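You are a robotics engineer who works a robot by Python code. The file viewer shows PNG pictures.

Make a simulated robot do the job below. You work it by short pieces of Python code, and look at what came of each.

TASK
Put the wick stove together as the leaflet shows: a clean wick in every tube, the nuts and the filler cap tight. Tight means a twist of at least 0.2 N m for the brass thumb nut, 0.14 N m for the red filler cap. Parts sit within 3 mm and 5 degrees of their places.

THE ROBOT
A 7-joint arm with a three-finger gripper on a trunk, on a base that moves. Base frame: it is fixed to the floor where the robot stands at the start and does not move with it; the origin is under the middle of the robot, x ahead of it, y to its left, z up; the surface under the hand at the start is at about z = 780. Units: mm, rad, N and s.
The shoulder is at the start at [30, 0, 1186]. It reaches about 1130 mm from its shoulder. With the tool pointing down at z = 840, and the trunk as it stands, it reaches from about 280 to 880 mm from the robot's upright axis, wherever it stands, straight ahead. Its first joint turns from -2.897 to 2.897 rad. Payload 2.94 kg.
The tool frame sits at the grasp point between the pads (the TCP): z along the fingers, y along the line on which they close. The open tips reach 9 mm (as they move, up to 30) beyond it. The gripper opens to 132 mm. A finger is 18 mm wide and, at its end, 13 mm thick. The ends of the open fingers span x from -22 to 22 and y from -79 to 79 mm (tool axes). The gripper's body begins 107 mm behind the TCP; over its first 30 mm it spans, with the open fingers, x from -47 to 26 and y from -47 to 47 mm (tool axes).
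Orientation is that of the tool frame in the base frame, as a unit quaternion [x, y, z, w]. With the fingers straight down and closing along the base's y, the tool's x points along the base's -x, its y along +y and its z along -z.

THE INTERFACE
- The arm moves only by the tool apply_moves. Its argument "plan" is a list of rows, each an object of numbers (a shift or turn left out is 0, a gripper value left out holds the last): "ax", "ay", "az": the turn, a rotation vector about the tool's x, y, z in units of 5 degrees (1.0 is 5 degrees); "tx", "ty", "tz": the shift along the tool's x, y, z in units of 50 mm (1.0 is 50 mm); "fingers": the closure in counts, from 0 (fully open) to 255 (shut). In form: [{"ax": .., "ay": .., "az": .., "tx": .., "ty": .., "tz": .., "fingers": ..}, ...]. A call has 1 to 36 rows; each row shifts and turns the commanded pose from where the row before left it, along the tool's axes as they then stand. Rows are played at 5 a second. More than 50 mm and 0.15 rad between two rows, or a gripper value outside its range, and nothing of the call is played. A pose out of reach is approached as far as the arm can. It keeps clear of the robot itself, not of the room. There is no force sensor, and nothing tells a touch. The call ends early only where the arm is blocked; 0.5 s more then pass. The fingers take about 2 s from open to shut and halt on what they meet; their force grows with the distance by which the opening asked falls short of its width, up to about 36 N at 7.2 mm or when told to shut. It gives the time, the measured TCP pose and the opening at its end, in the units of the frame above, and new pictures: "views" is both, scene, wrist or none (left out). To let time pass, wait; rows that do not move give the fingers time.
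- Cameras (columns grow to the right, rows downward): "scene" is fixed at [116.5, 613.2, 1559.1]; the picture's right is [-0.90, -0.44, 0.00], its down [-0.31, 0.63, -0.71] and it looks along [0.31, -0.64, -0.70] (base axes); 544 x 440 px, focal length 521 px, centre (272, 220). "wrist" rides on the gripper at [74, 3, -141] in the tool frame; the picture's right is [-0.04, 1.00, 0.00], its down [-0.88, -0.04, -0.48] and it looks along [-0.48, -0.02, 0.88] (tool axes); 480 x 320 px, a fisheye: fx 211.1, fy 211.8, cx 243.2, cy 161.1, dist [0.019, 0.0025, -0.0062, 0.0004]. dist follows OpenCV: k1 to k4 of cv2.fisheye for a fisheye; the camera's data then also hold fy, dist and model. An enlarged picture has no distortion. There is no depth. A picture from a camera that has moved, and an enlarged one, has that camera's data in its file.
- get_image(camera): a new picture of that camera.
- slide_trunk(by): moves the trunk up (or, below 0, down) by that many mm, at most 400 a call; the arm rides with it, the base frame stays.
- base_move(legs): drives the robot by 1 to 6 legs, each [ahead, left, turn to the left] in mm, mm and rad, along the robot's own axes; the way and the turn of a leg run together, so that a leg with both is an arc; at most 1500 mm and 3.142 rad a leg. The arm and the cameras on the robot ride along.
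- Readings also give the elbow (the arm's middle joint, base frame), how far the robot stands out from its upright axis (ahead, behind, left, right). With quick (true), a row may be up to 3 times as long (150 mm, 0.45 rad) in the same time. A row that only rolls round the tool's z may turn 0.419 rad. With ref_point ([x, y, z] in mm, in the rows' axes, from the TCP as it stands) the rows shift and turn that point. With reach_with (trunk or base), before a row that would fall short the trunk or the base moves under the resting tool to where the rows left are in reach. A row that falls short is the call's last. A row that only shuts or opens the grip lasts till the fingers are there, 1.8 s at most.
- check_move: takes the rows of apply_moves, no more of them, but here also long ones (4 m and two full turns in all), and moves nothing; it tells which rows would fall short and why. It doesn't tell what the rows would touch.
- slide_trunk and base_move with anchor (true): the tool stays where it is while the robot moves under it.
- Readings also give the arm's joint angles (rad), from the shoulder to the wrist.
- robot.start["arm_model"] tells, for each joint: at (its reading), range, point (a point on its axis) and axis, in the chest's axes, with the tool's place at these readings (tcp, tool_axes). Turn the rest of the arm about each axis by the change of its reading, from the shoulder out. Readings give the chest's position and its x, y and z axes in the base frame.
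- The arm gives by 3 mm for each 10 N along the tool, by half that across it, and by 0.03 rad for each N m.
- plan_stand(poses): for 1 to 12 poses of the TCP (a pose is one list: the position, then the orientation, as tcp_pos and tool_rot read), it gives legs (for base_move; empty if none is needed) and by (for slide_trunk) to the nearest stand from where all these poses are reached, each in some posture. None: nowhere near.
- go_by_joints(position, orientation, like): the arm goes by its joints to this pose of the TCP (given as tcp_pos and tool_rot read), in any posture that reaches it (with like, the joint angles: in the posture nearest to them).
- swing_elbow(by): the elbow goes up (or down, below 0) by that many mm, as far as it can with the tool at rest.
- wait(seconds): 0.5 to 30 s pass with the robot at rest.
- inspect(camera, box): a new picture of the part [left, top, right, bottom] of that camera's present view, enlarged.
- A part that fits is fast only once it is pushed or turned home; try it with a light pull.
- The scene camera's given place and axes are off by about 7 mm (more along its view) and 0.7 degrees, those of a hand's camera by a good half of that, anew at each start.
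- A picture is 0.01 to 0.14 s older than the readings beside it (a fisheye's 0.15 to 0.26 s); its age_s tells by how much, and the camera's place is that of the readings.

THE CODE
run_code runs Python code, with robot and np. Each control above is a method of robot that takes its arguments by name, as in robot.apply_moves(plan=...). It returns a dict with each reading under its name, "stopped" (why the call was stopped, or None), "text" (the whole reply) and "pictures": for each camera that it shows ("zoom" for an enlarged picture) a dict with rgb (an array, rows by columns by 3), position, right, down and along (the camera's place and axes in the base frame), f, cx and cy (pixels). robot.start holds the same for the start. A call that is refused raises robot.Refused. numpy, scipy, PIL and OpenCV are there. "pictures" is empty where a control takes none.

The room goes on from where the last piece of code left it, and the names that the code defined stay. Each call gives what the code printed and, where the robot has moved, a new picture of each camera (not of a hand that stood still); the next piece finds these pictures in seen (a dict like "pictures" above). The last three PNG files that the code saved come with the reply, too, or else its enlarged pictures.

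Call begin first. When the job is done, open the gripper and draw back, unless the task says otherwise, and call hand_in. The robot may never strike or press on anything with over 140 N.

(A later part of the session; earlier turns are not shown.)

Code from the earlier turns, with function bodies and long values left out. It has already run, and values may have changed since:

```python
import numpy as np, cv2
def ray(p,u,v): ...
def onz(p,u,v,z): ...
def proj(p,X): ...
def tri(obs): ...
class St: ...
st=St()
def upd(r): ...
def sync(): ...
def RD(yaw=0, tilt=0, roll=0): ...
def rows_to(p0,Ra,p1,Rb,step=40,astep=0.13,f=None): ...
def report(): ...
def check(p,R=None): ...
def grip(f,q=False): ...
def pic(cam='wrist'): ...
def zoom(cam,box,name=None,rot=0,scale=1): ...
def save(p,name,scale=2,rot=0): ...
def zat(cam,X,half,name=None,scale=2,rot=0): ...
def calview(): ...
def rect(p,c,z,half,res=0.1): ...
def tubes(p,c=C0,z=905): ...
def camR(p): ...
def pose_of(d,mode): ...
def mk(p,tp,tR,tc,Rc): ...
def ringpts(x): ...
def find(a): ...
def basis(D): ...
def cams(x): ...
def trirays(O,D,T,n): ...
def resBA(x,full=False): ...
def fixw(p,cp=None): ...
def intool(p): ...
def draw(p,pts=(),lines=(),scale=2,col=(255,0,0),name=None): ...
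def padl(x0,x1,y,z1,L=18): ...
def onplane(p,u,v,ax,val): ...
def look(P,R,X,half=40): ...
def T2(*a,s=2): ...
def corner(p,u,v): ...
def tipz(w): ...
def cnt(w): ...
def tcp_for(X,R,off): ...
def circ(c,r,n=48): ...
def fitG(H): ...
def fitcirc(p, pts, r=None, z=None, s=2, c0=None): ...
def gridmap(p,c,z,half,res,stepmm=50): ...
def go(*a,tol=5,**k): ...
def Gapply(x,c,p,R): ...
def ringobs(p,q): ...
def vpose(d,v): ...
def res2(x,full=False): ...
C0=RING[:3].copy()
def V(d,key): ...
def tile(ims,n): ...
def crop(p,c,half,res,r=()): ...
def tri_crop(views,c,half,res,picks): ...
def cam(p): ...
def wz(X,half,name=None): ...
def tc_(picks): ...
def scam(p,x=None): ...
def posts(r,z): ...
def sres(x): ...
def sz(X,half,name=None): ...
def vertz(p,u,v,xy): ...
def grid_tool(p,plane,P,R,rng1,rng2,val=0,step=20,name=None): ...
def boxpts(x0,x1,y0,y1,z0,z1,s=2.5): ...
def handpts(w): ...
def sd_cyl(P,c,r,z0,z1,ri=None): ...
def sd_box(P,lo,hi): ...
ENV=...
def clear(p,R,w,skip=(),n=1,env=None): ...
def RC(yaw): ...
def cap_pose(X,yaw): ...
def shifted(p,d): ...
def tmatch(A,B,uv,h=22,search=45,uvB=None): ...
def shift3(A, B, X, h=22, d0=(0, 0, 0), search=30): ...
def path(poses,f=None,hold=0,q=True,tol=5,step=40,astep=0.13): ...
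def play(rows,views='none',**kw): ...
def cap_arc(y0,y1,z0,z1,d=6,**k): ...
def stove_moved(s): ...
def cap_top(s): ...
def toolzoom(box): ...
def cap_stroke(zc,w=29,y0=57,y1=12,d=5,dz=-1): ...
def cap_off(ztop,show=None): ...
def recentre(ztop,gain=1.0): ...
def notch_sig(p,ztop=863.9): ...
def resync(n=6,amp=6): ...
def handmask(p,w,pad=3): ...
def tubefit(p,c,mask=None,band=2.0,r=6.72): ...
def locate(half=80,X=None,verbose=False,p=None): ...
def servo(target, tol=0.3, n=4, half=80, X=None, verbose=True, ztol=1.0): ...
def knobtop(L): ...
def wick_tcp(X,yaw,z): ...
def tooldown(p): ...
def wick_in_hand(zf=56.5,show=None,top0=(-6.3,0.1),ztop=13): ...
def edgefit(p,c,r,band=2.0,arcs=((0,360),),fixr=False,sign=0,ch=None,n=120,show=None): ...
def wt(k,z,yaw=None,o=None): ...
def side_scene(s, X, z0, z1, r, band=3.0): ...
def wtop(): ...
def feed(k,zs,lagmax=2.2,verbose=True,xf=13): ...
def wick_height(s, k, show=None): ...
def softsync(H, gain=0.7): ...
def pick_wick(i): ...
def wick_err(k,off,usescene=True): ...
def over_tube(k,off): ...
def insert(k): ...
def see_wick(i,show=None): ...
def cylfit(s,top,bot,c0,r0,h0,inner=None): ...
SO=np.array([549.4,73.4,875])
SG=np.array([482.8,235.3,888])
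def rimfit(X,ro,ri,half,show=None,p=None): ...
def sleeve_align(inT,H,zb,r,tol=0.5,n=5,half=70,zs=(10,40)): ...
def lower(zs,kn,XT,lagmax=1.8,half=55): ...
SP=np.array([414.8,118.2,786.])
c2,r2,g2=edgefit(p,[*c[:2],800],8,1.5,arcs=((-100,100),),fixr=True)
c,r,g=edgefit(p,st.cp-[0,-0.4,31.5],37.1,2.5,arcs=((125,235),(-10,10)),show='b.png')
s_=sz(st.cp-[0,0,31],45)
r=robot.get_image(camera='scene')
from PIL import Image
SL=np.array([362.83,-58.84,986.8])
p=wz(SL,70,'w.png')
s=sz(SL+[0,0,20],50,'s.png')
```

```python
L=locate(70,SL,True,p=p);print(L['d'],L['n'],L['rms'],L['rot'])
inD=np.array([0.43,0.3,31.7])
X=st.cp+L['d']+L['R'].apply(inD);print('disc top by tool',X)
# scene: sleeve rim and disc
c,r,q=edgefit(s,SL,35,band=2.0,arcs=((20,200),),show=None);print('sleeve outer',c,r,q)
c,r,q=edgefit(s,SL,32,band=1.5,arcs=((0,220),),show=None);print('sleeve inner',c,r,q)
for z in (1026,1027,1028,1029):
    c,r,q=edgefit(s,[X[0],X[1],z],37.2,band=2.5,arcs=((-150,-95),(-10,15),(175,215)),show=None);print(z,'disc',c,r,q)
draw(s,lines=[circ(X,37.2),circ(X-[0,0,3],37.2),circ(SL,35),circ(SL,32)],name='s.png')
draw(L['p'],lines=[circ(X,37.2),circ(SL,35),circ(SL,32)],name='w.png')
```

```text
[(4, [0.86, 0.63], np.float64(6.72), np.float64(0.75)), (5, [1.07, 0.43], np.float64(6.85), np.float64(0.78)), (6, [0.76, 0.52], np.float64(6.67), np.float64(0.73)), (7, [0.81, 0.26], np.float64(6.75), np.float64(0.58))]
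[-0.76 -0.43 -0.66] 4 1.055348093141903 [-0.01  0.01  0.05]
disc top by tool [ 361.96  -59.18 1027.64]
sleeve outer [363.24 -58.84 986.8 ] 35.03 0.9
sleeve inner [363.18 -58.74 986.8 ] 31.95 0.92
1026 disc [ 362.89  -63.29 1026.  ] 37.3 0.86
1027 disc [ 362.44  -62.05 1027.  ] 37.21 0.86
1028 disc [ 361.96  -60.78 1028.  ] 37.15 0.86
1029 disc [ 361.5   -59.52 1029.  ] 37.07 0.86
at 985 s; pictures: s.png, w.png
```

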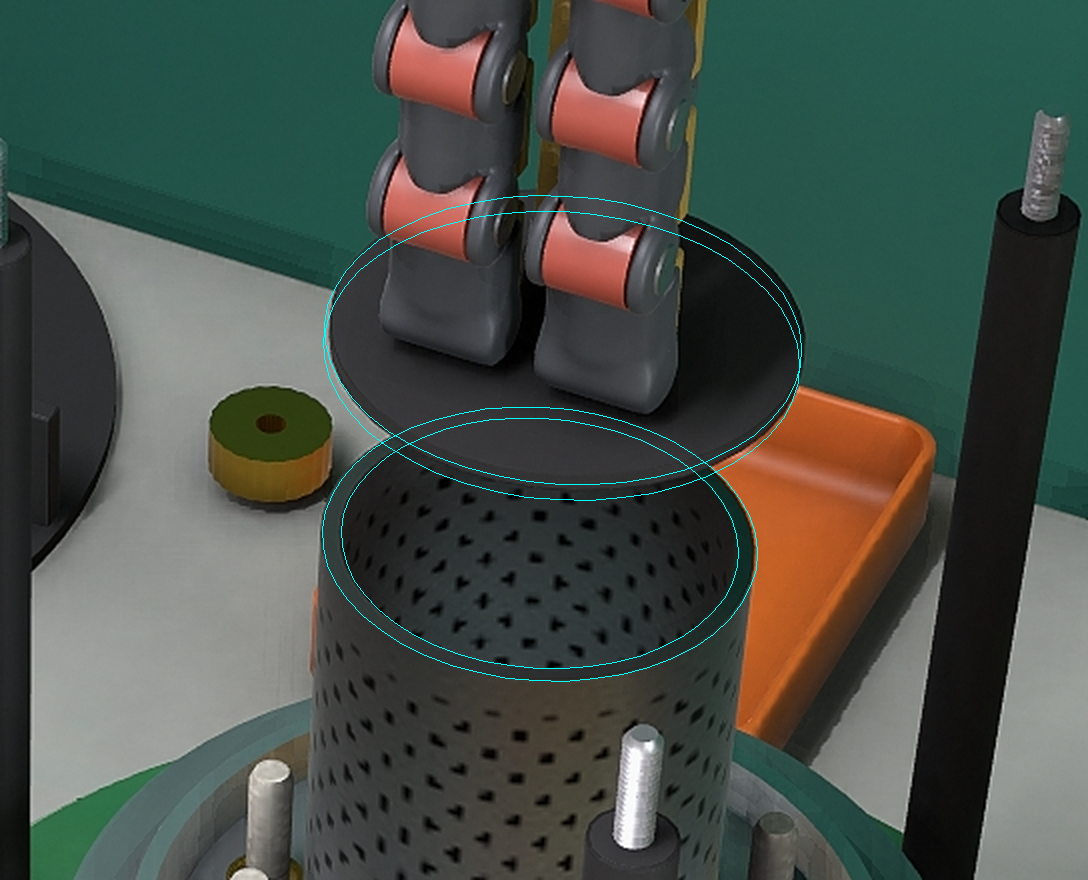

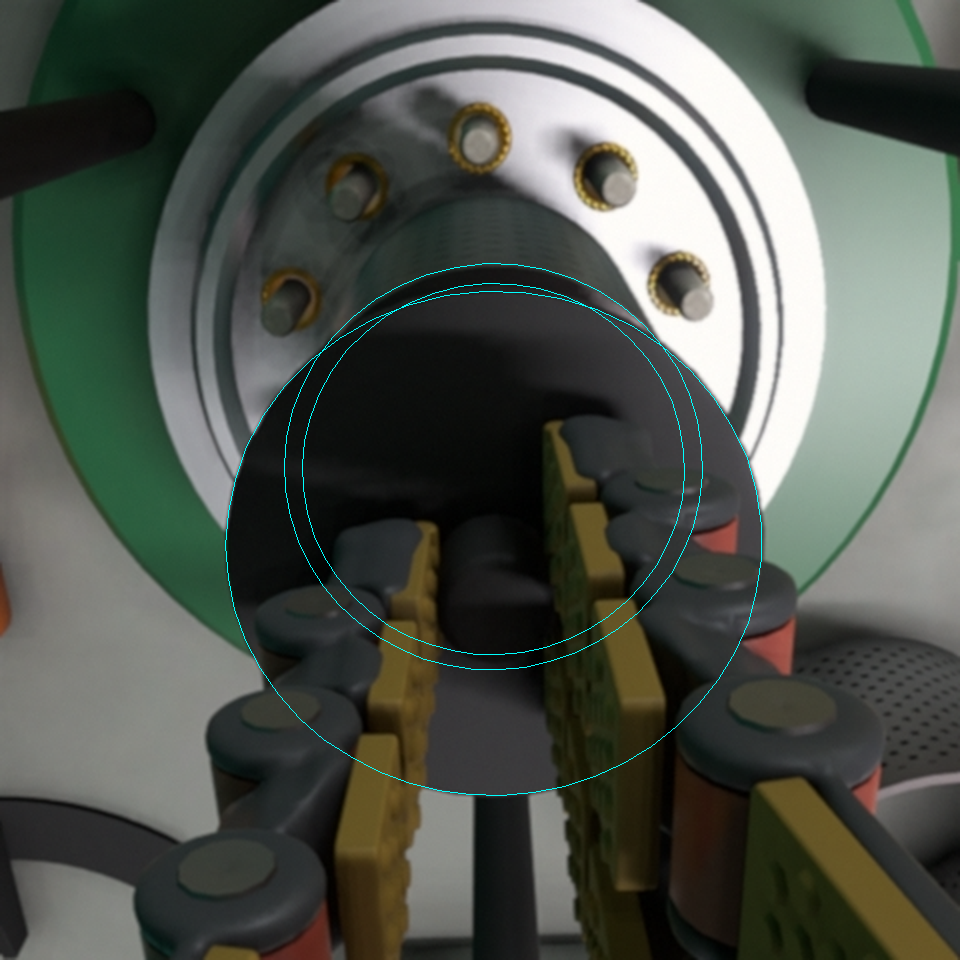

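```python
def disc_meas(show=False):
    p=wz(SL,70);s=sz(SL+[0,0,10],45)
    L=locate(70,SL,False,p=p);X=st.cp+L['d']+L['R'].apply(inD)
    c0,r0,q0=edgefit(s,SL+[0.35,0,0],35,band=1.5,arcs=((40,185),),fixr=True)
    c,r,q=edgefit(s,X+[0,0,1.2],37.15,band=2.5,arcs=((-150,-95),(-10,15),(175,215)),fixr=True)
    v=SL-s['position'];side=np.cross(v,[0,0,1]);side/=np.linalg.norm(side)
    print('wrist err',(X-SL).round(2),'n',L['n'],'| side wrist',round((X-SL)@side,2),'scene',round((c-c0)@side,2),'disc',c,q,'sleeve',c0,q0)
    if show: draw(s,name='s.png')
    return X,c,c0,side
go(st.cp+[1.2,0.4,-25],step=8,hold=3)
X,c,c0,side=disc_meas(True)
```

```text
t=986.1 p=[ 363.6  -59.2 1036.3] err=[-0.83 -0.46  1.3 ] rerr=[ 0.    0.   -0.11] w=15.4 q=[ 0.14 -0.05  0.59  1.87  0.    0.74 -0.14] stop=None
wrist err [ 0.28 -0.32 16.29] n 5 | side wrist -0.15 scene 0.77 disc [ 362.9   -59.93 1004.29] 0.76 sleeve [363.3  -58.78 986.8 ] 0.94
at 986 s; pictures: scene, wrist, s.png
```

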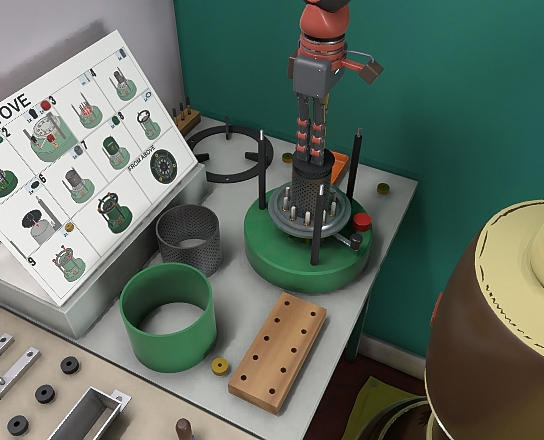

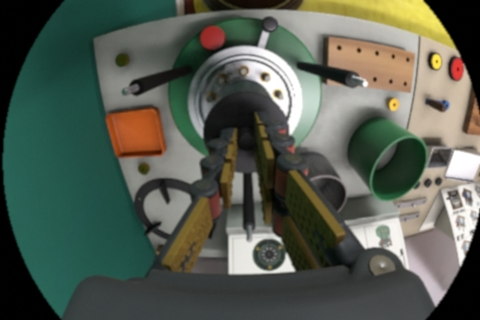

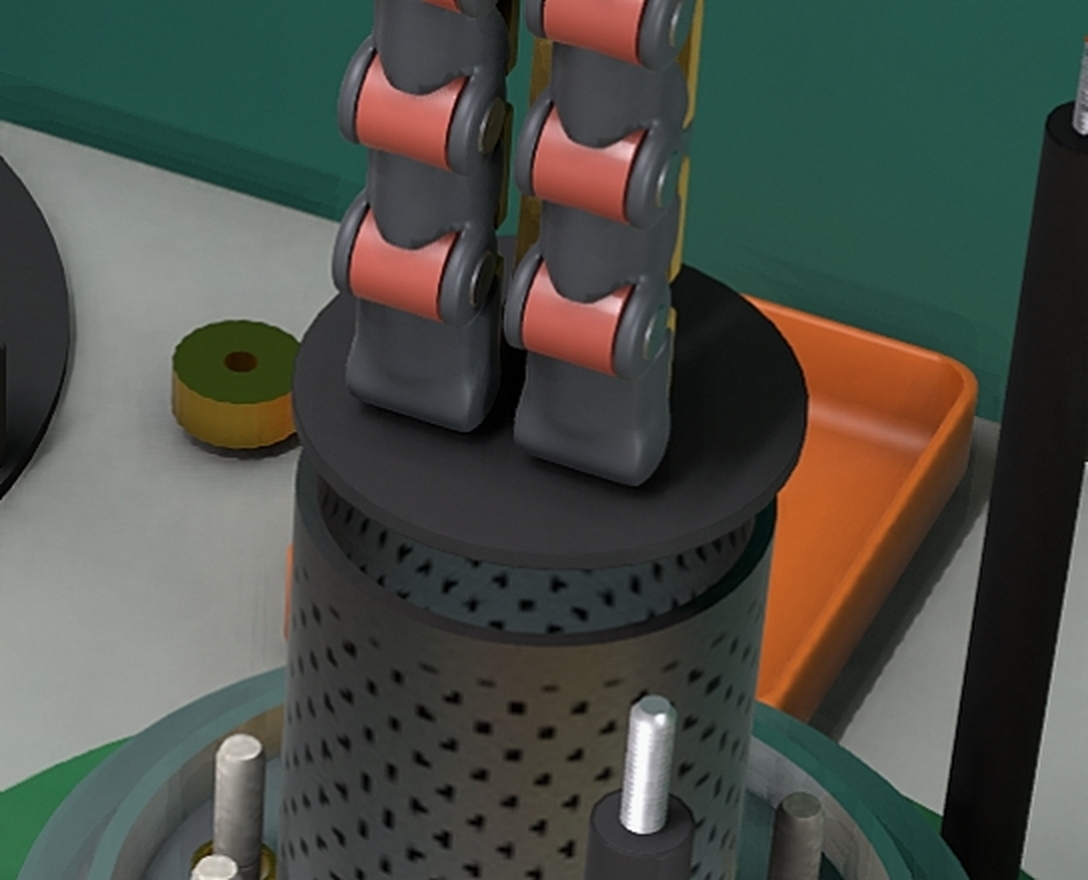

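```python
go(st.cp+[0.45,0.45,-6],step=4,hold=3,q=True)
X,c,c0,side=disc_meas()
s=lower([1026,1024,1022.5,1021,1019.5],np.array([-13,28,-5.]),SL+[0,0,15],lagmax=1.3)
X,c,c0,side=disc_meas(True);report()
```

```text
wrist err [ 1.17  0.67 10.33] n 5 | side wrist -1.33 scene -0.29 disc [363.67 -58.94 998.33] 0.71 sleeve [363.31 -58.79 986.8 ] 1.0
  z 1026.0 true 1026.49 lag 0.49 side -0.29 sc 0.98 read [ 365.3  -59.3 1026.7]
  z 1024.0 true 1023.96 lag -0.04 side 0.26 sc 0.99 read [ 364.1  -58.7 1023.5]
  z 1022.5 true 1022.46 lag -0.04 side 0.18 sc 0.95 read [ 363.7  -58.9 1020.9]
  z 1021.0 true 1020.75 lag -0.25 side 0.15 sc 0.95 read [ 365.3  -59.7 1021.6]
  z 1019.5 true 1020.06 lag 0.56 side 0.13 sc 0.97 read [ 364.7  -59.3 1018.7]
wrist err [1.   0.51 1.75] n 5 | side wrist -1.11 scene 0.36 disc [363.39 -58.43 989.75] 0.83 sleeve [364.35 -60.   986.8 ] 0.57
t=990.0 p=[ 364.7  -59.3 1018.7] err=[-0.18 -1.01 -0.8 ] rerr=[ 0.    0.   -0.11] w=15.4 q=[ 0.14 -0.04  0.61  1.86  0.    0.71 -0.13] stop=None
at 990 s; pictures: scene, wrist, s.png
```

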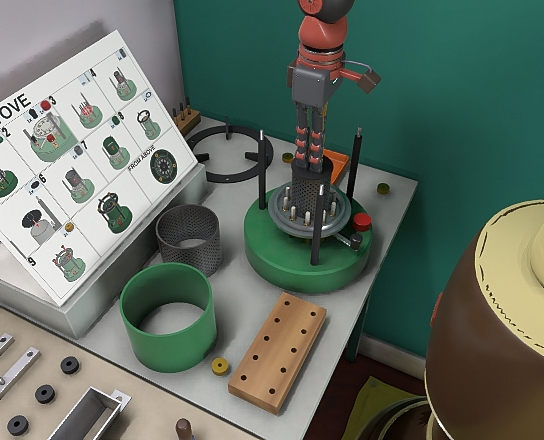

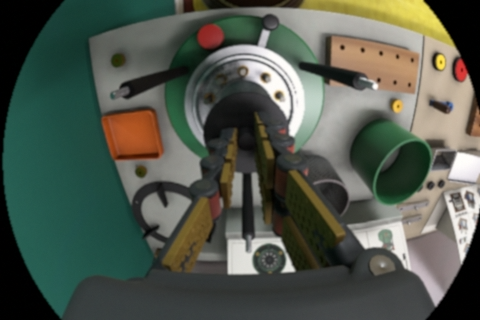

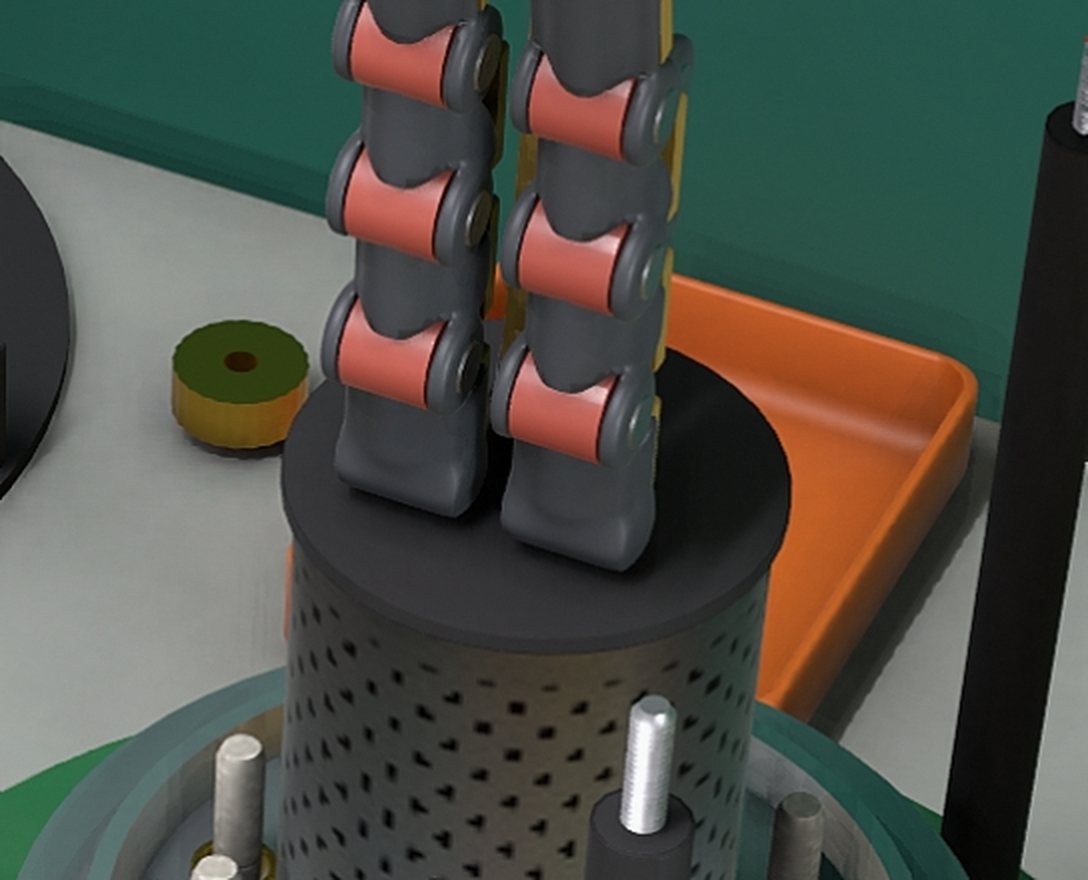

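```python
s=lower([1018.5,1017.5],np.array([-13,28,-5.]),SL+[0,0,15],lagmax=3)
go([st.cp[0],st.cp[1],1020],hold=1,q=True)
grip(cnt(28));play([{'tx':0}]*2)
go([st.cp[0],st.cp[1],1090],step=15,hold=3)
p=wz(SL,70);s=sz(SL+[0,0,5],45,'s.png')
L=locate(70,SL,False,p=p)
print(edgefit(L['p'],[*SL[:2],989.8],37.2,band=2.5,arcs=((100,260),(-20,20)),show='w.png'))
print(edgefit(s,[*SL[:2],989.8],37.2,band=2.5,arcs=((-160,15),(175,215))))
```

```text
z 1018.5 true 1019.14 lag 0.64 side -0.08 sc 0.97 read [ 364.6  -58.9 1018.6]
  z 1017.5 true 1019.17 lag 1.67 side -0.14 sc 0.95 read [ 364.7  -59.  1018.6]
t=992.5 p=[ 363.6  -58.8 1019.1] err=[-1.28 -0.51 -0.9 ] rerr=[ 0.11  0.23 -0.23] w=27.9 q=[ 0.14 -0.04  0.61  1.87  0.    0.71 -0.13] stop=None
t=994.9 p=[ 363.1  -58.5 1090.7] err=[-1.78 -0.21  0.7 ] rerr=[ 0.11  0.23 -0.23] w=27.9 q=[ 0.14 -0.1   0.53  1.85  0.    0.86 -0.13] stop=None
(array([362.73, -59.17, 989.8 ]), 37.04, 0.56)
(array([363.02, -59.17, 989.8 ]), 36.94, 0.89)
at 995 s; pictures: scene, wrist, s.png, w.png
```

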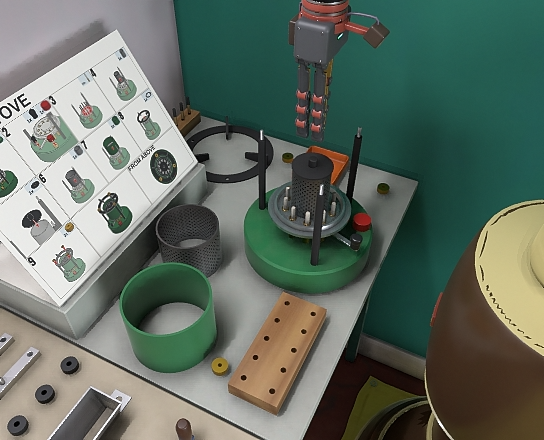

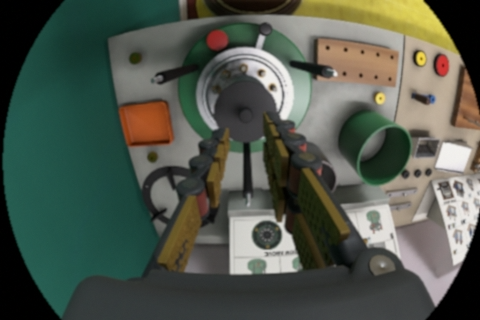

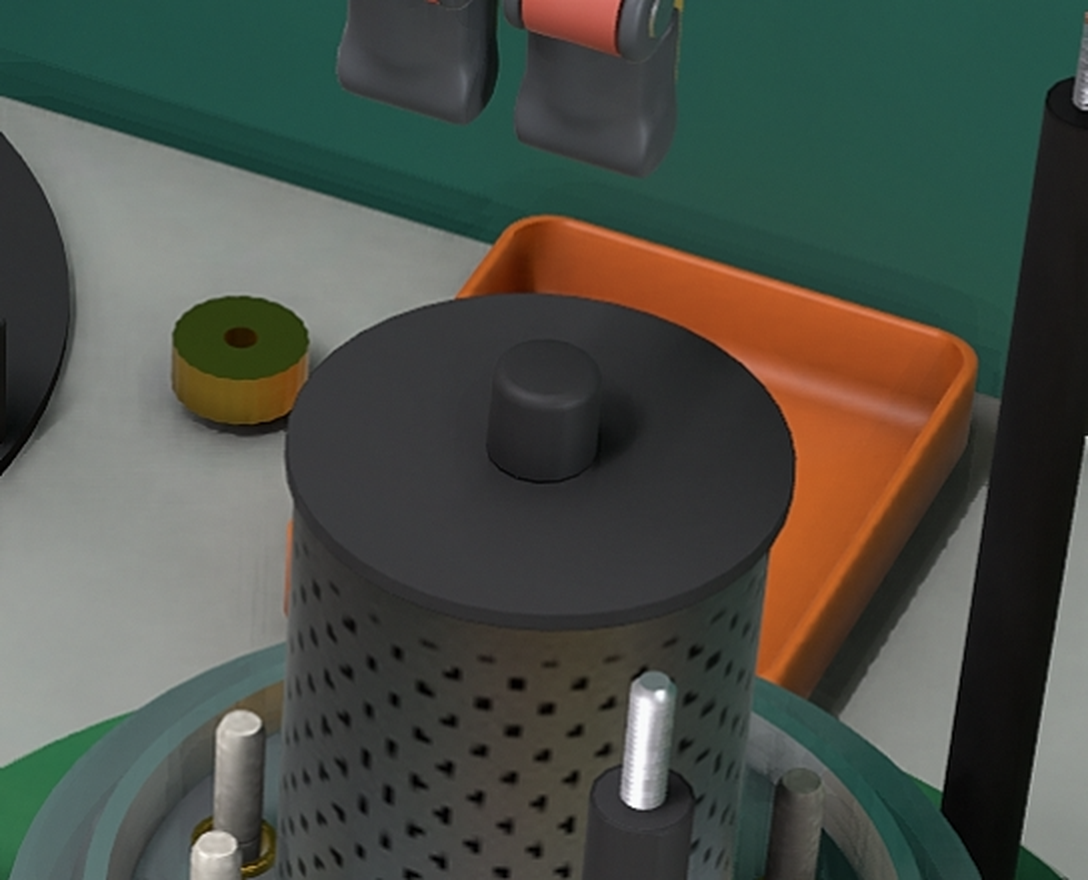

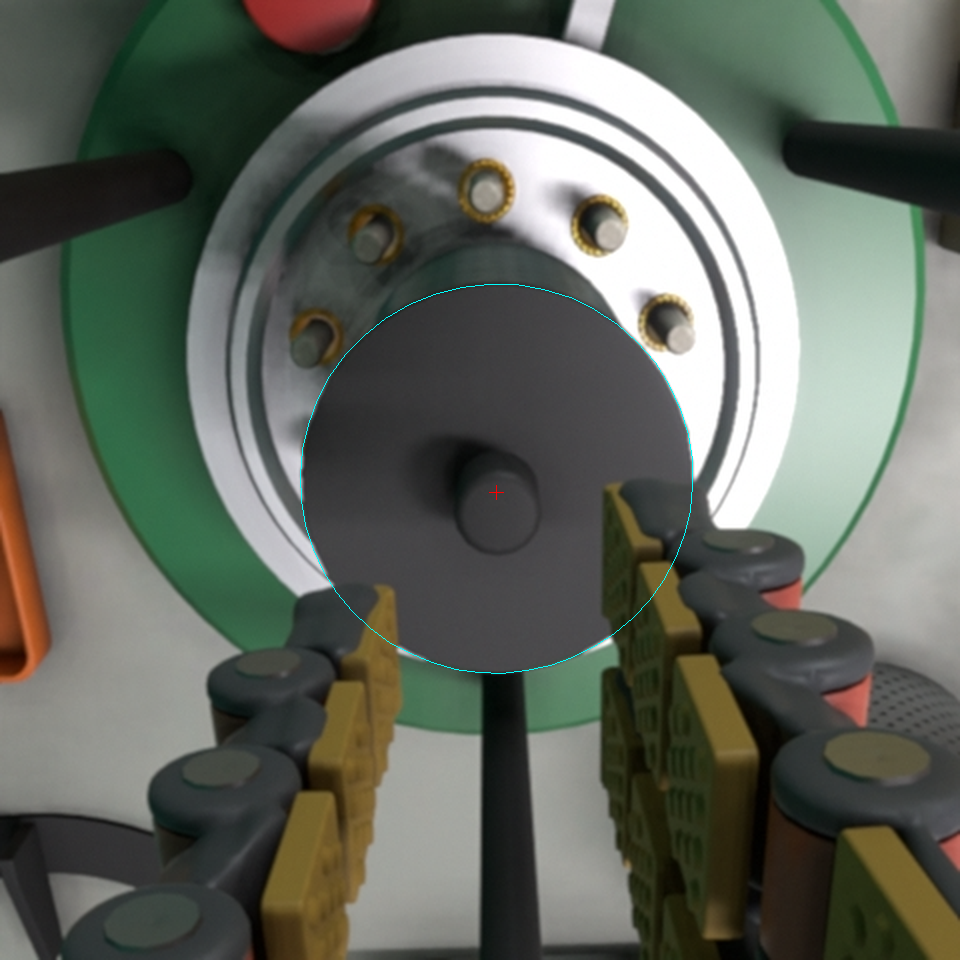

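```python
print(ENV.keys())
print(SO,SG)
go([SO[0],SO[1],1090],step=35,f=0,q=True)
resync()
for z in (900,870,860):
    print(z,clear(np.array([SO[0],SO[1],z]),RD(0),132,n=4,skip=('outer',)))
print('at stove',clear(np.array([C0[0],C0[1],975]),RD(0),132,n=4,skip=('outer',)))
go([SO[0],SO[1],960],step=25,hold=3)
print(rimfit([SO[0],SO[1],875],58,55,90,'w.png'))
```

```text
dict_keys(['tank', 'plate', 'wall', 'boss', 'table', 'sidewall', 'backwall', 'pin', 'stand', 'leaflet', 'post0', 'post1', 'post2', 'inner', 'outer', 'casing', 'cap', 'wblock', 'tray', 'ring', 'knob', 'wicks'])
[549.4  73.4 875. ] [482.8 235.3 888. ]
resync [ 0.18 -0.58 -0.55] [-0.1  -0.13 -0.34]
900 [(20.5, 'pair', 'casing'), (63.2, 'pair', 'stand'), (67.0, 'pair', 'leaflet'), (73.4, 'thumb', 'stand')]
870 [(14.0, 'pair', 'casing'), (47.8, 'pair', 'leaflet'), (49.0, 'pair', 'stand'), (57.7, 'thumb', 'leaflet')]
860 [(14.0, 'pair', 'casing'), (41.4, 'pair', 'leaflet'), (47.6, 'pair', 'stand'), (51.3, 'thumb', 'leaflet')]
at stove [(18.9, 'pair', 'post1'), (31.0, 'thumb', 'inner'), (31.1, 'pair', 'inner'), (32.2, 'thumb', 'post2')]
t=1003.3 p=[549.6  72.7 960.2] err=[ 0.2 -0.7  0.2] rerr=[-0.11 -0.11  0.11] w=132.0 q=[-0.11  0.44  0.51  1.38 -0.    0.81  0.11] stop=None
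(array([549.24,  74.14, 873.75]), 150, 222)
at 1003 s; pictures: scene, wrist, w.png
```

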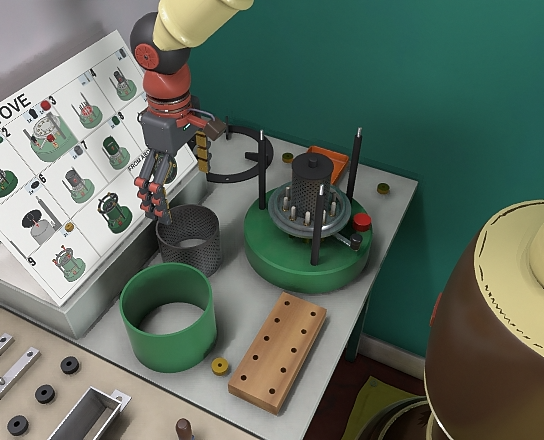

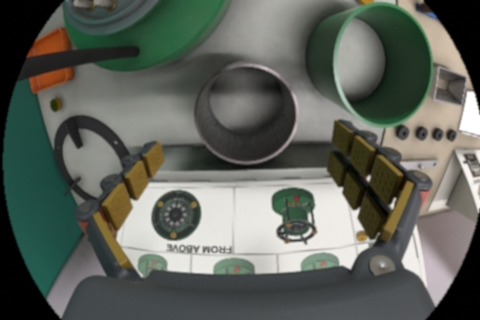

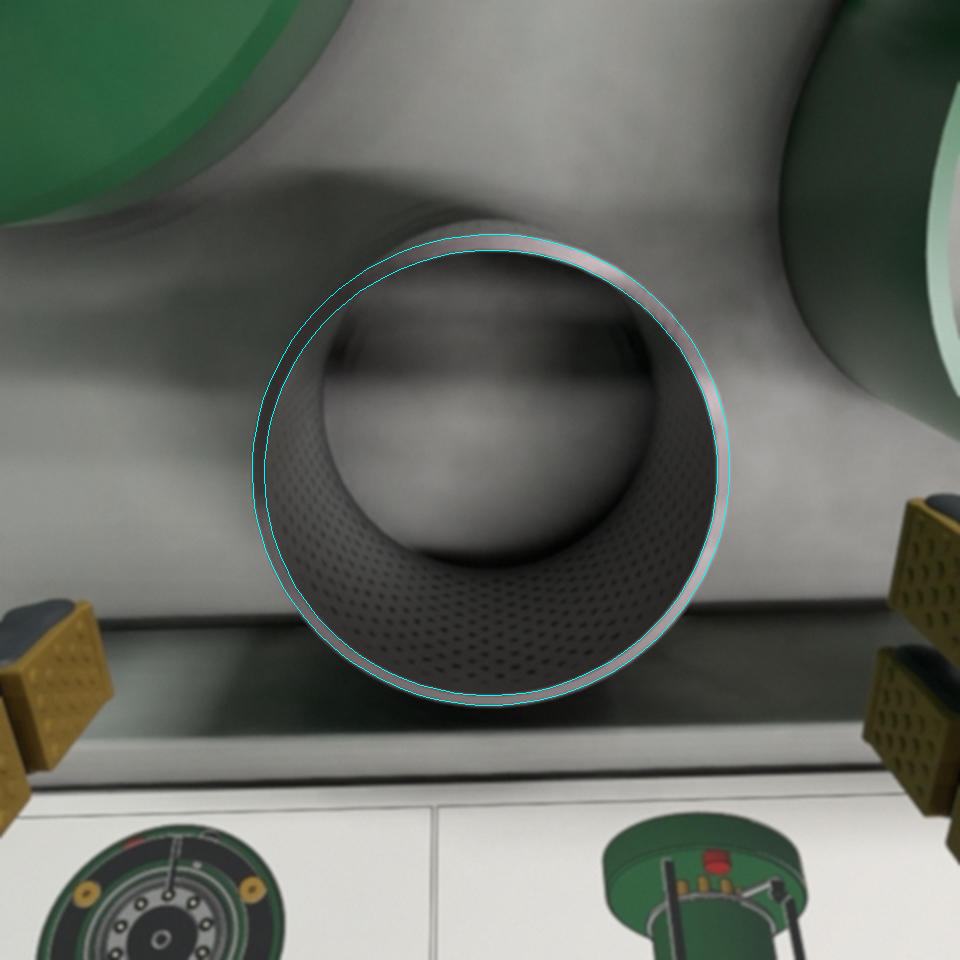

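```python
go([549.3,74.0,892],step=20,hold=3,q=True)
c,n,N=rimfit([549.3,74.1,874.5],58,55,110,None);print(c,n,N)
go([c[0],c[1],866],step=8,hold=3,q=True)
c,n,N=rimfit([c[0],c[1],874.5],58,55,120,'w.png');print(c,n,N,st.cp)
s=sz([549,74,860],55,'s.png')
```

```text
[549.48  74.46 874.26] 160 228
[549.37  74.29 874.64] 126 205 [549.48  74.46 866.  ]
at 1006 s; pictures: scene, wrist, w.png, s.png
```

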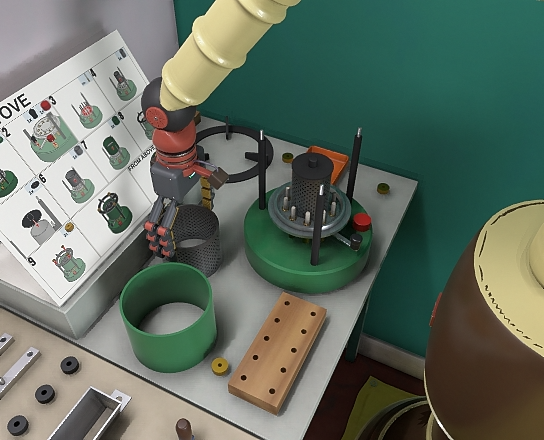

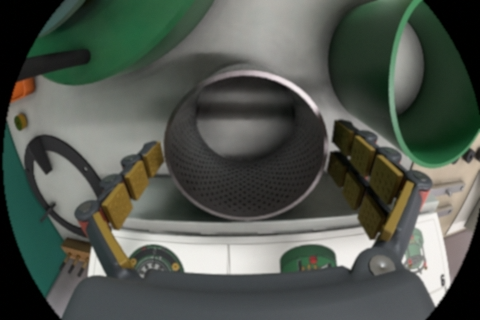

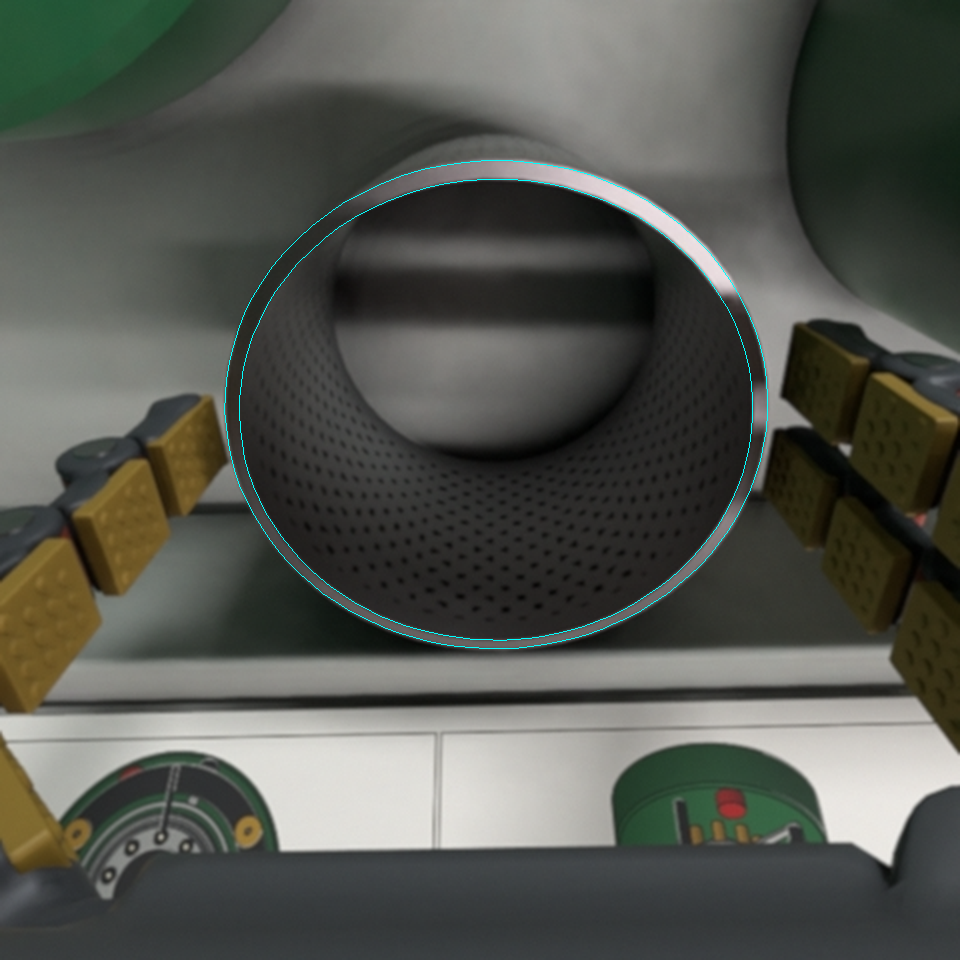

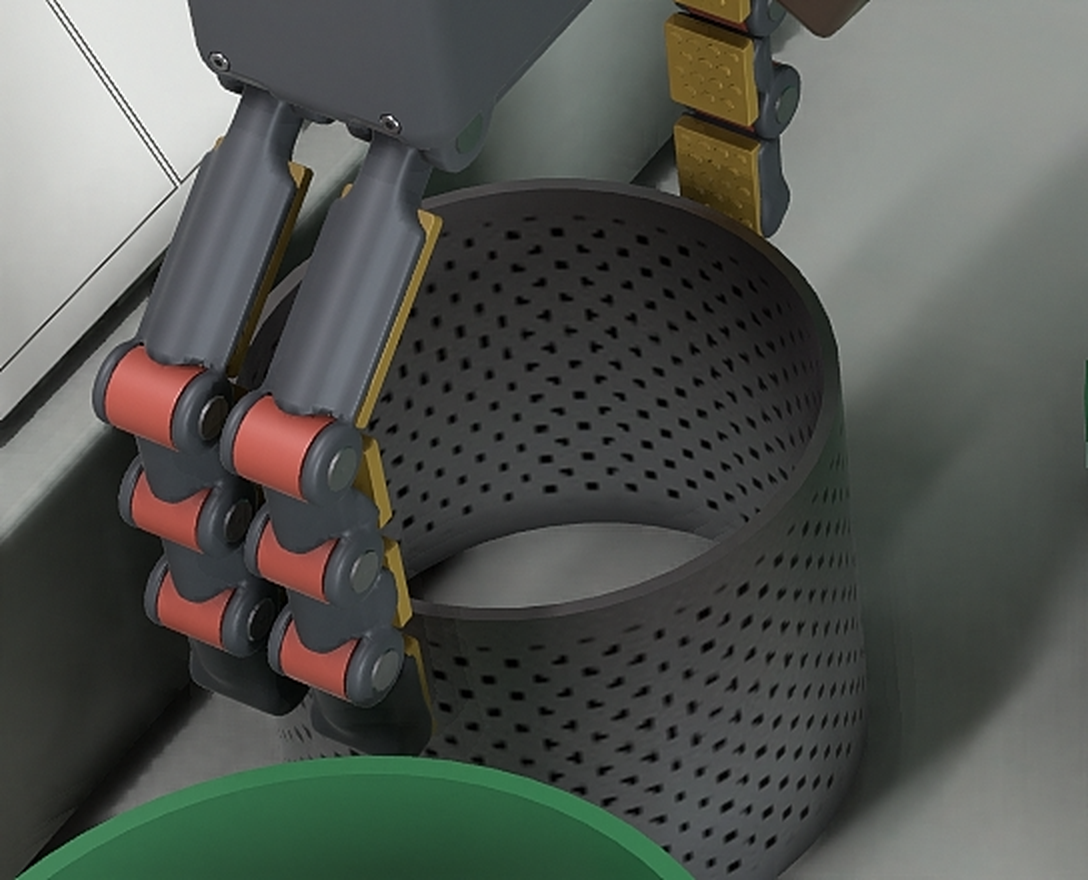

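```python
grip(cnt(120),q=True);grip(cnt(110));play([{'tx':0}]*2)
c,n,N=rimfit([c[0],c[1],874.5],58,55,120,None);print(c,n,N,st.cp)
go(st.cp+[0,0,25],step=8,hold=3)
p=wz(c+[0,0,25],120)
c2,n,N=rimfit(c+[0,0,25],58,55,120,None,p=p);print(c2,n,N,st.cp)
inT=st.cR.inv().apply(c2-st.cp);print('in tool',inT)
cb=edgefit(p,c2-[0,0,95],55,band=3,arcs=((-70,70),),fixr=True);print('bottom',cb)
draw(p,lines=[circ(c2,58,96),circ(c2,55,96),circ(c2-[0,0,95],55,96)],name='w.png')
s=sz([549,74,860],55)
draw(s,lines=[circ(c2,58,96),circ(c2-[0,0,95],58,96)],name='s.png')
```

```text
t=1008.2 p=[548.5  74.4 865.7] err=[-0.98 -0.06 -0.3 ] rerr=[-0.11  0.11  0.23] w=114.3 q=[-0.12  0.57  0.56  1.33  0.    0.68  0.11] stop=None
[550.01  74.59 874.54] 107 174 [549.48  74.46 866.  ]
t=1010.1 p=[549.5  74.6 890.6] err=[ 0.02  0.14 -0.4 ] rerr=[-0.11  0.23  0.23] w=114.3 q=[-0.12  0.54  0.55  1.35  0.    0.71  0.11] stop=None
[550.05  74.48 899.39] 130 170 [549.48  74.46 891.  ]
in tool [-0.57  0.02 -8.39]
bottom (array([550.26,  74.51, 804.39]), 55.0, 0.53)
at 1010 s; pictures: scene, wrist, w.png, s.png
```

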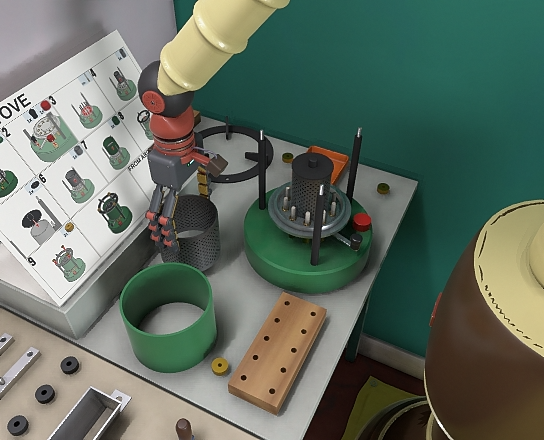

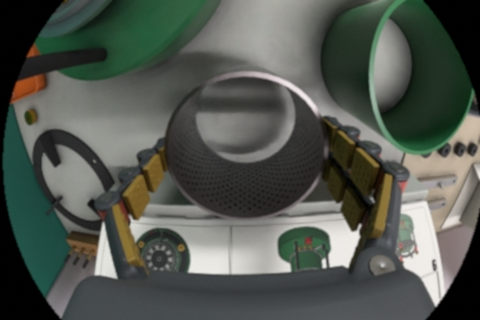

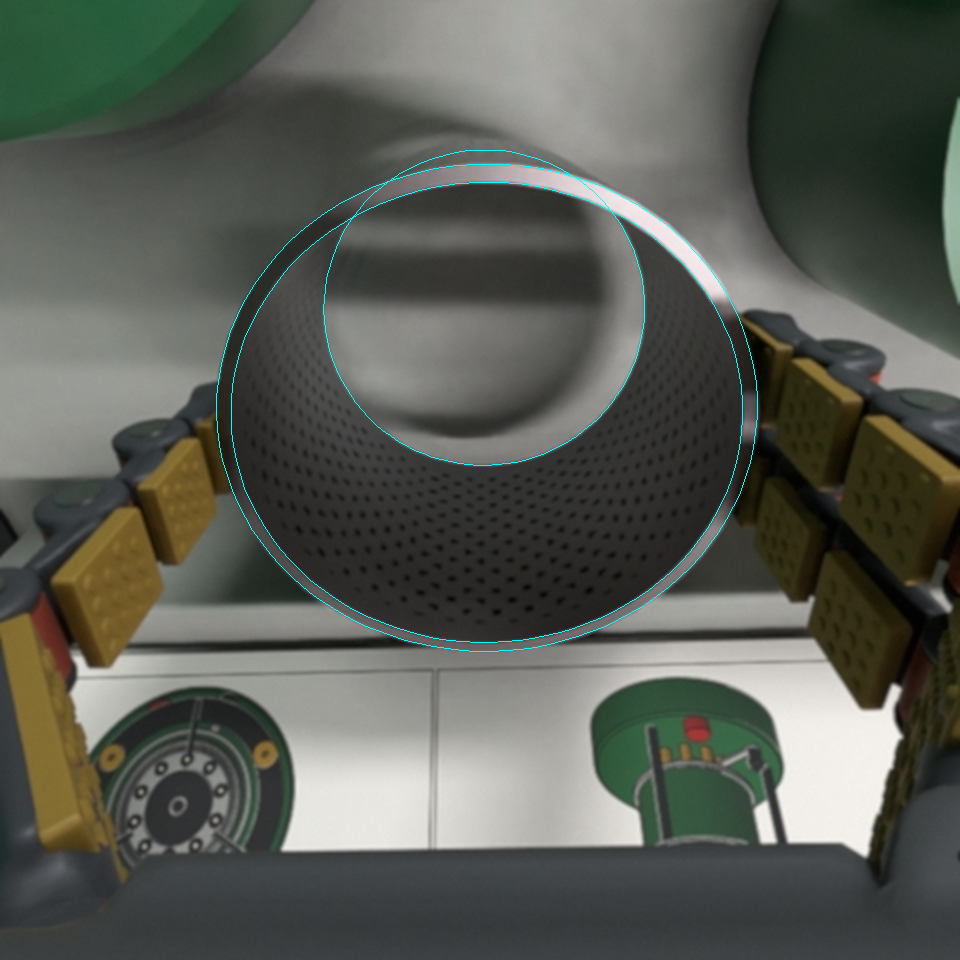

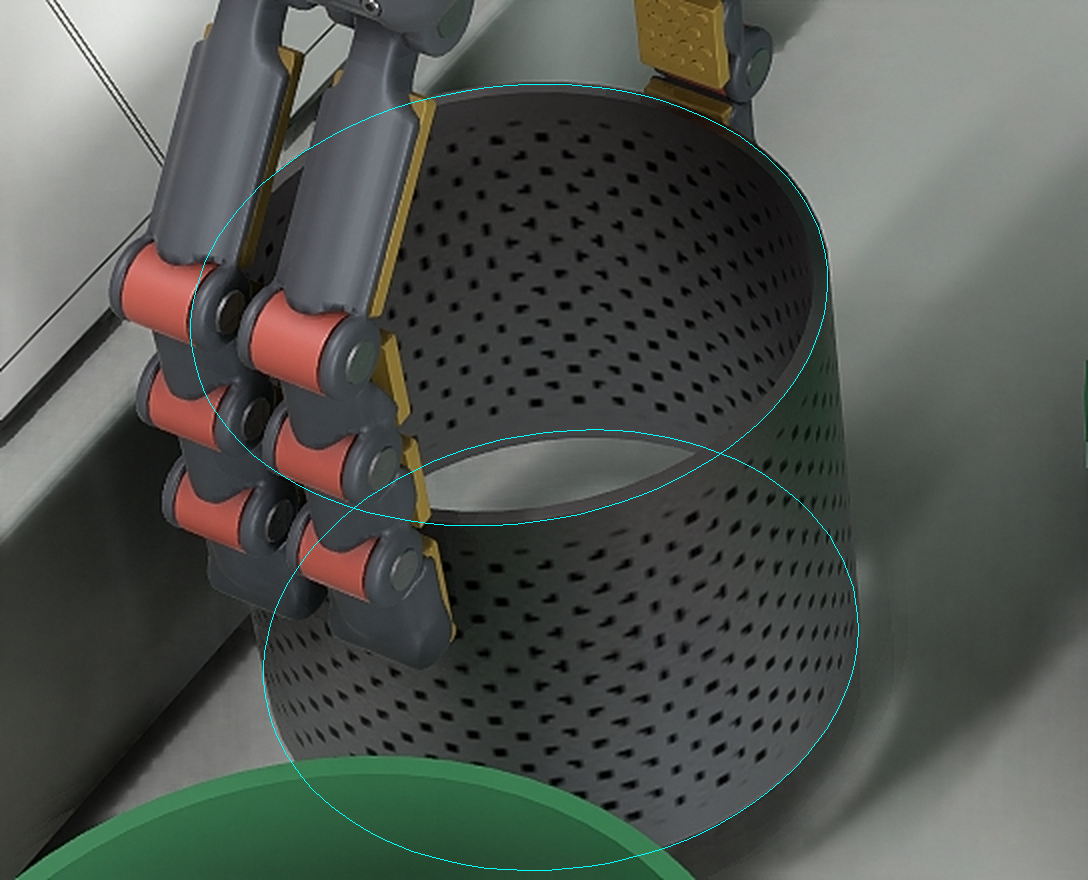

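```python
ENV['spreader']=lambda P:np.minimum(sd_cyl(P,C0,37.3,986,990),sd_cyl(P,C0,8,989,1006))
go([st.cp[0],st.cp[1],1150],step=30,q=True)
go([C0[0]-0.6,C0[1],1150],step=25,hold=1,q=True)
resync()
go([C0[0]-0.6,C0[1],1105],step=20,hold=3)
p=wz(C0+[0,0,60],90,'w.png');s=sz(C0+[0,0,130],75)
L=locate(p=p,verbose=True)
if L: print(L['d'],L['n'],L['rms'])
Xt=st.cp+st.cR.apply(inT)
draw(s,lines=[circ(Xt,58,96),circ(Xt-[0,0,95],58,96)],name='s.png')
```

```text
resync [ 0.24 -1.15  0.67] [0.08 0.1  0.11]
t=1020.7 p=[ 361.5  -60.4 1103.6] err=[-0.6 -1.  -1.4] rerr=[0.11 0.11 0.11] w=114.3 q=[ 0.14 -0.13  0.52  1.85  0.01  0.9  -0.14] stop=None
[]
at 1021 s; pictures: scene, wrist, w.png, s.png
```

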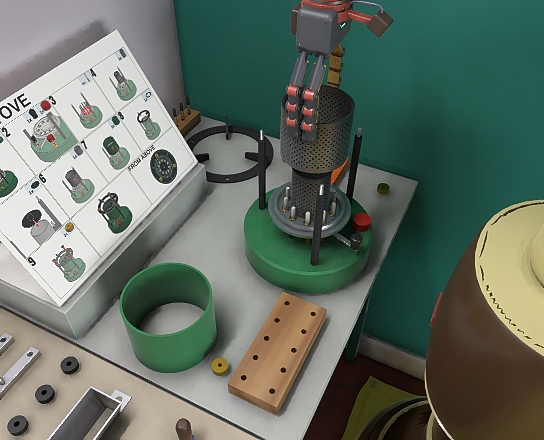

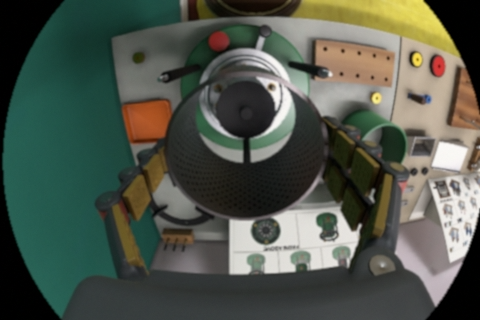

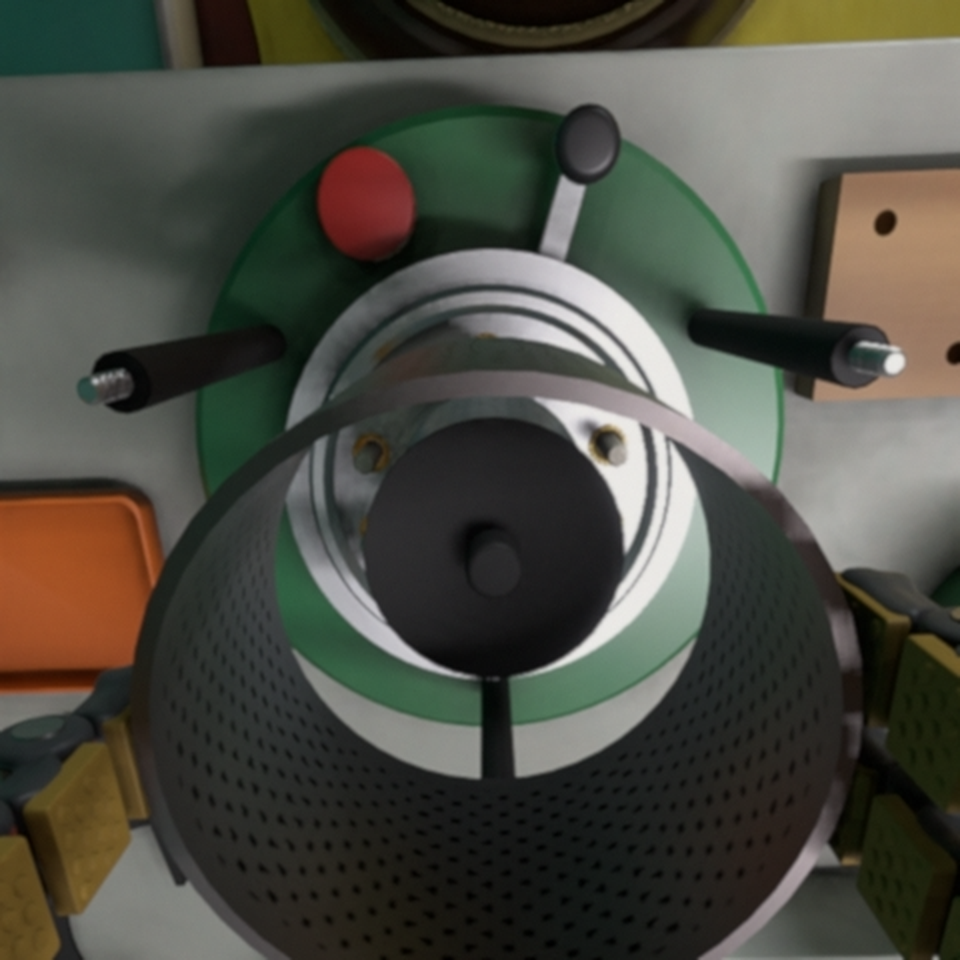

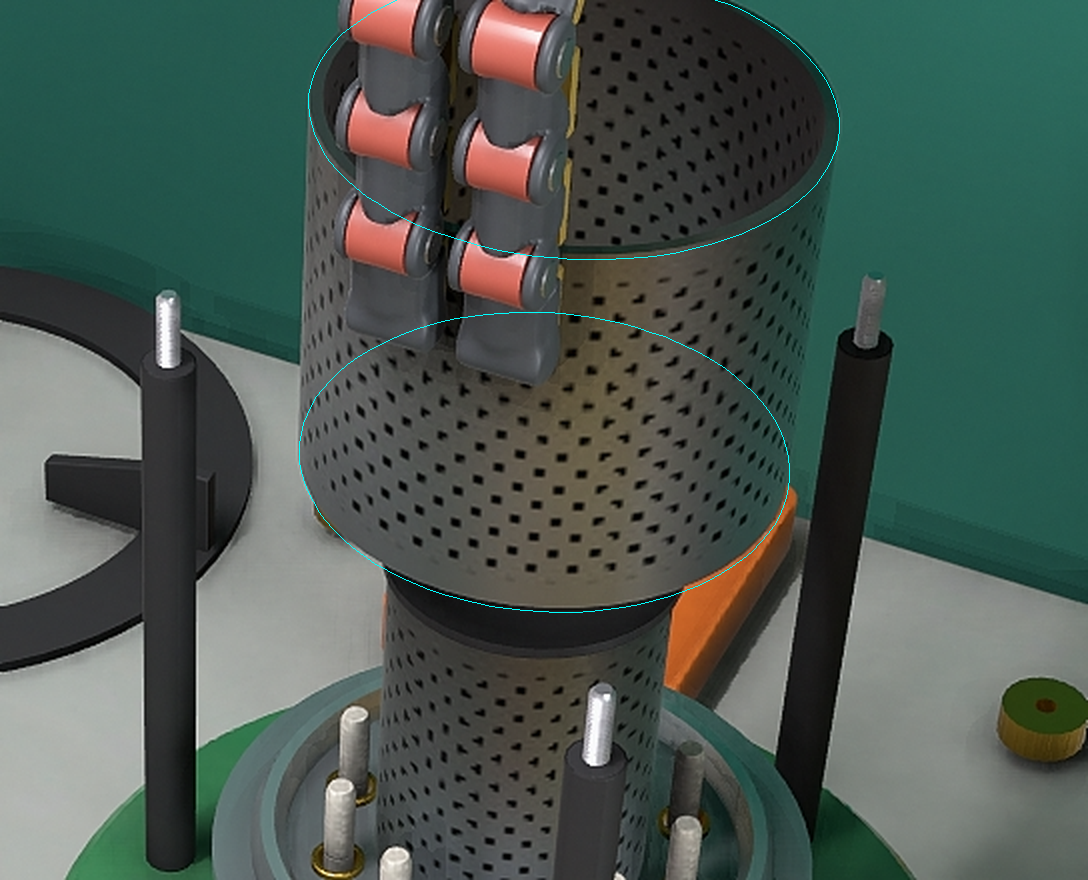

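```python
go([C0[0]-0.5,C0[1]+0.5,931+95+inT[2]],step=12,hold=3)
def out_meas(zb,r=58,show=True):
    p=wz(C0+[0,0,70],100);s=sz(C0+[0,0,40],62)
    cd,rd,qd=edgefit(p,[362.8,-59.2,989.8],37.1,band=3,fixr=True)
    cp_,rp,qp=edgefit(p,[*C0[:2],892],78.2,band=3,arcs=((150,210),),fixr=True)
    ct,n,N=rimfit(st.cp+st.cR.apply(inT),58,55,100,None,p=p)
    u,side,a,b=side_scene(s,C0,zb+5,zb+40,r)
    print('disc',cd,qd,'plate',cp_,qp,'rim',ct,n,N,'rim-disc',(ct-cd)[:2]+[0.1,0.2],'| scene side',round(u,2),round(b,1),side)
    if show:
        draw(p,lines=[circ(cd,37.1),circ(cp_,78.2),circ(ct,58)],name='w.png');draw(s,lines=[circ([*C0[:2],zb],r,96),circ([*C0[:2],900],62,96),circ([*C0[:2],900],66,96)],name='s.png')
    return (ct-cd)[:2]+[0.1,0.2],u,side
e,u,side=out_meas(931)
```

```text
t=1023.0 p=[ 362.   -58.4 1016.6] err=[-0.2   0.5  -1.01] rerr=[0.11 0.11 0.11] w=114.3 q=[ 0.14 -0.04  0.62  1.86  0.01  0.7  -0.14] stop=None
disc [362.88 -59.14 989.8 ] 0.44 plate [362.73 -59.61 892.  ] 1.0 rim [ 362.77  -58.85 1026.14] 115 168 rim-disc [-0.01  0.49] | scene side -0.44 22.3 [-0.94 -0.35  0.  ]
at 1023 s; pictures: scene, wrist, w.png, s.png
```

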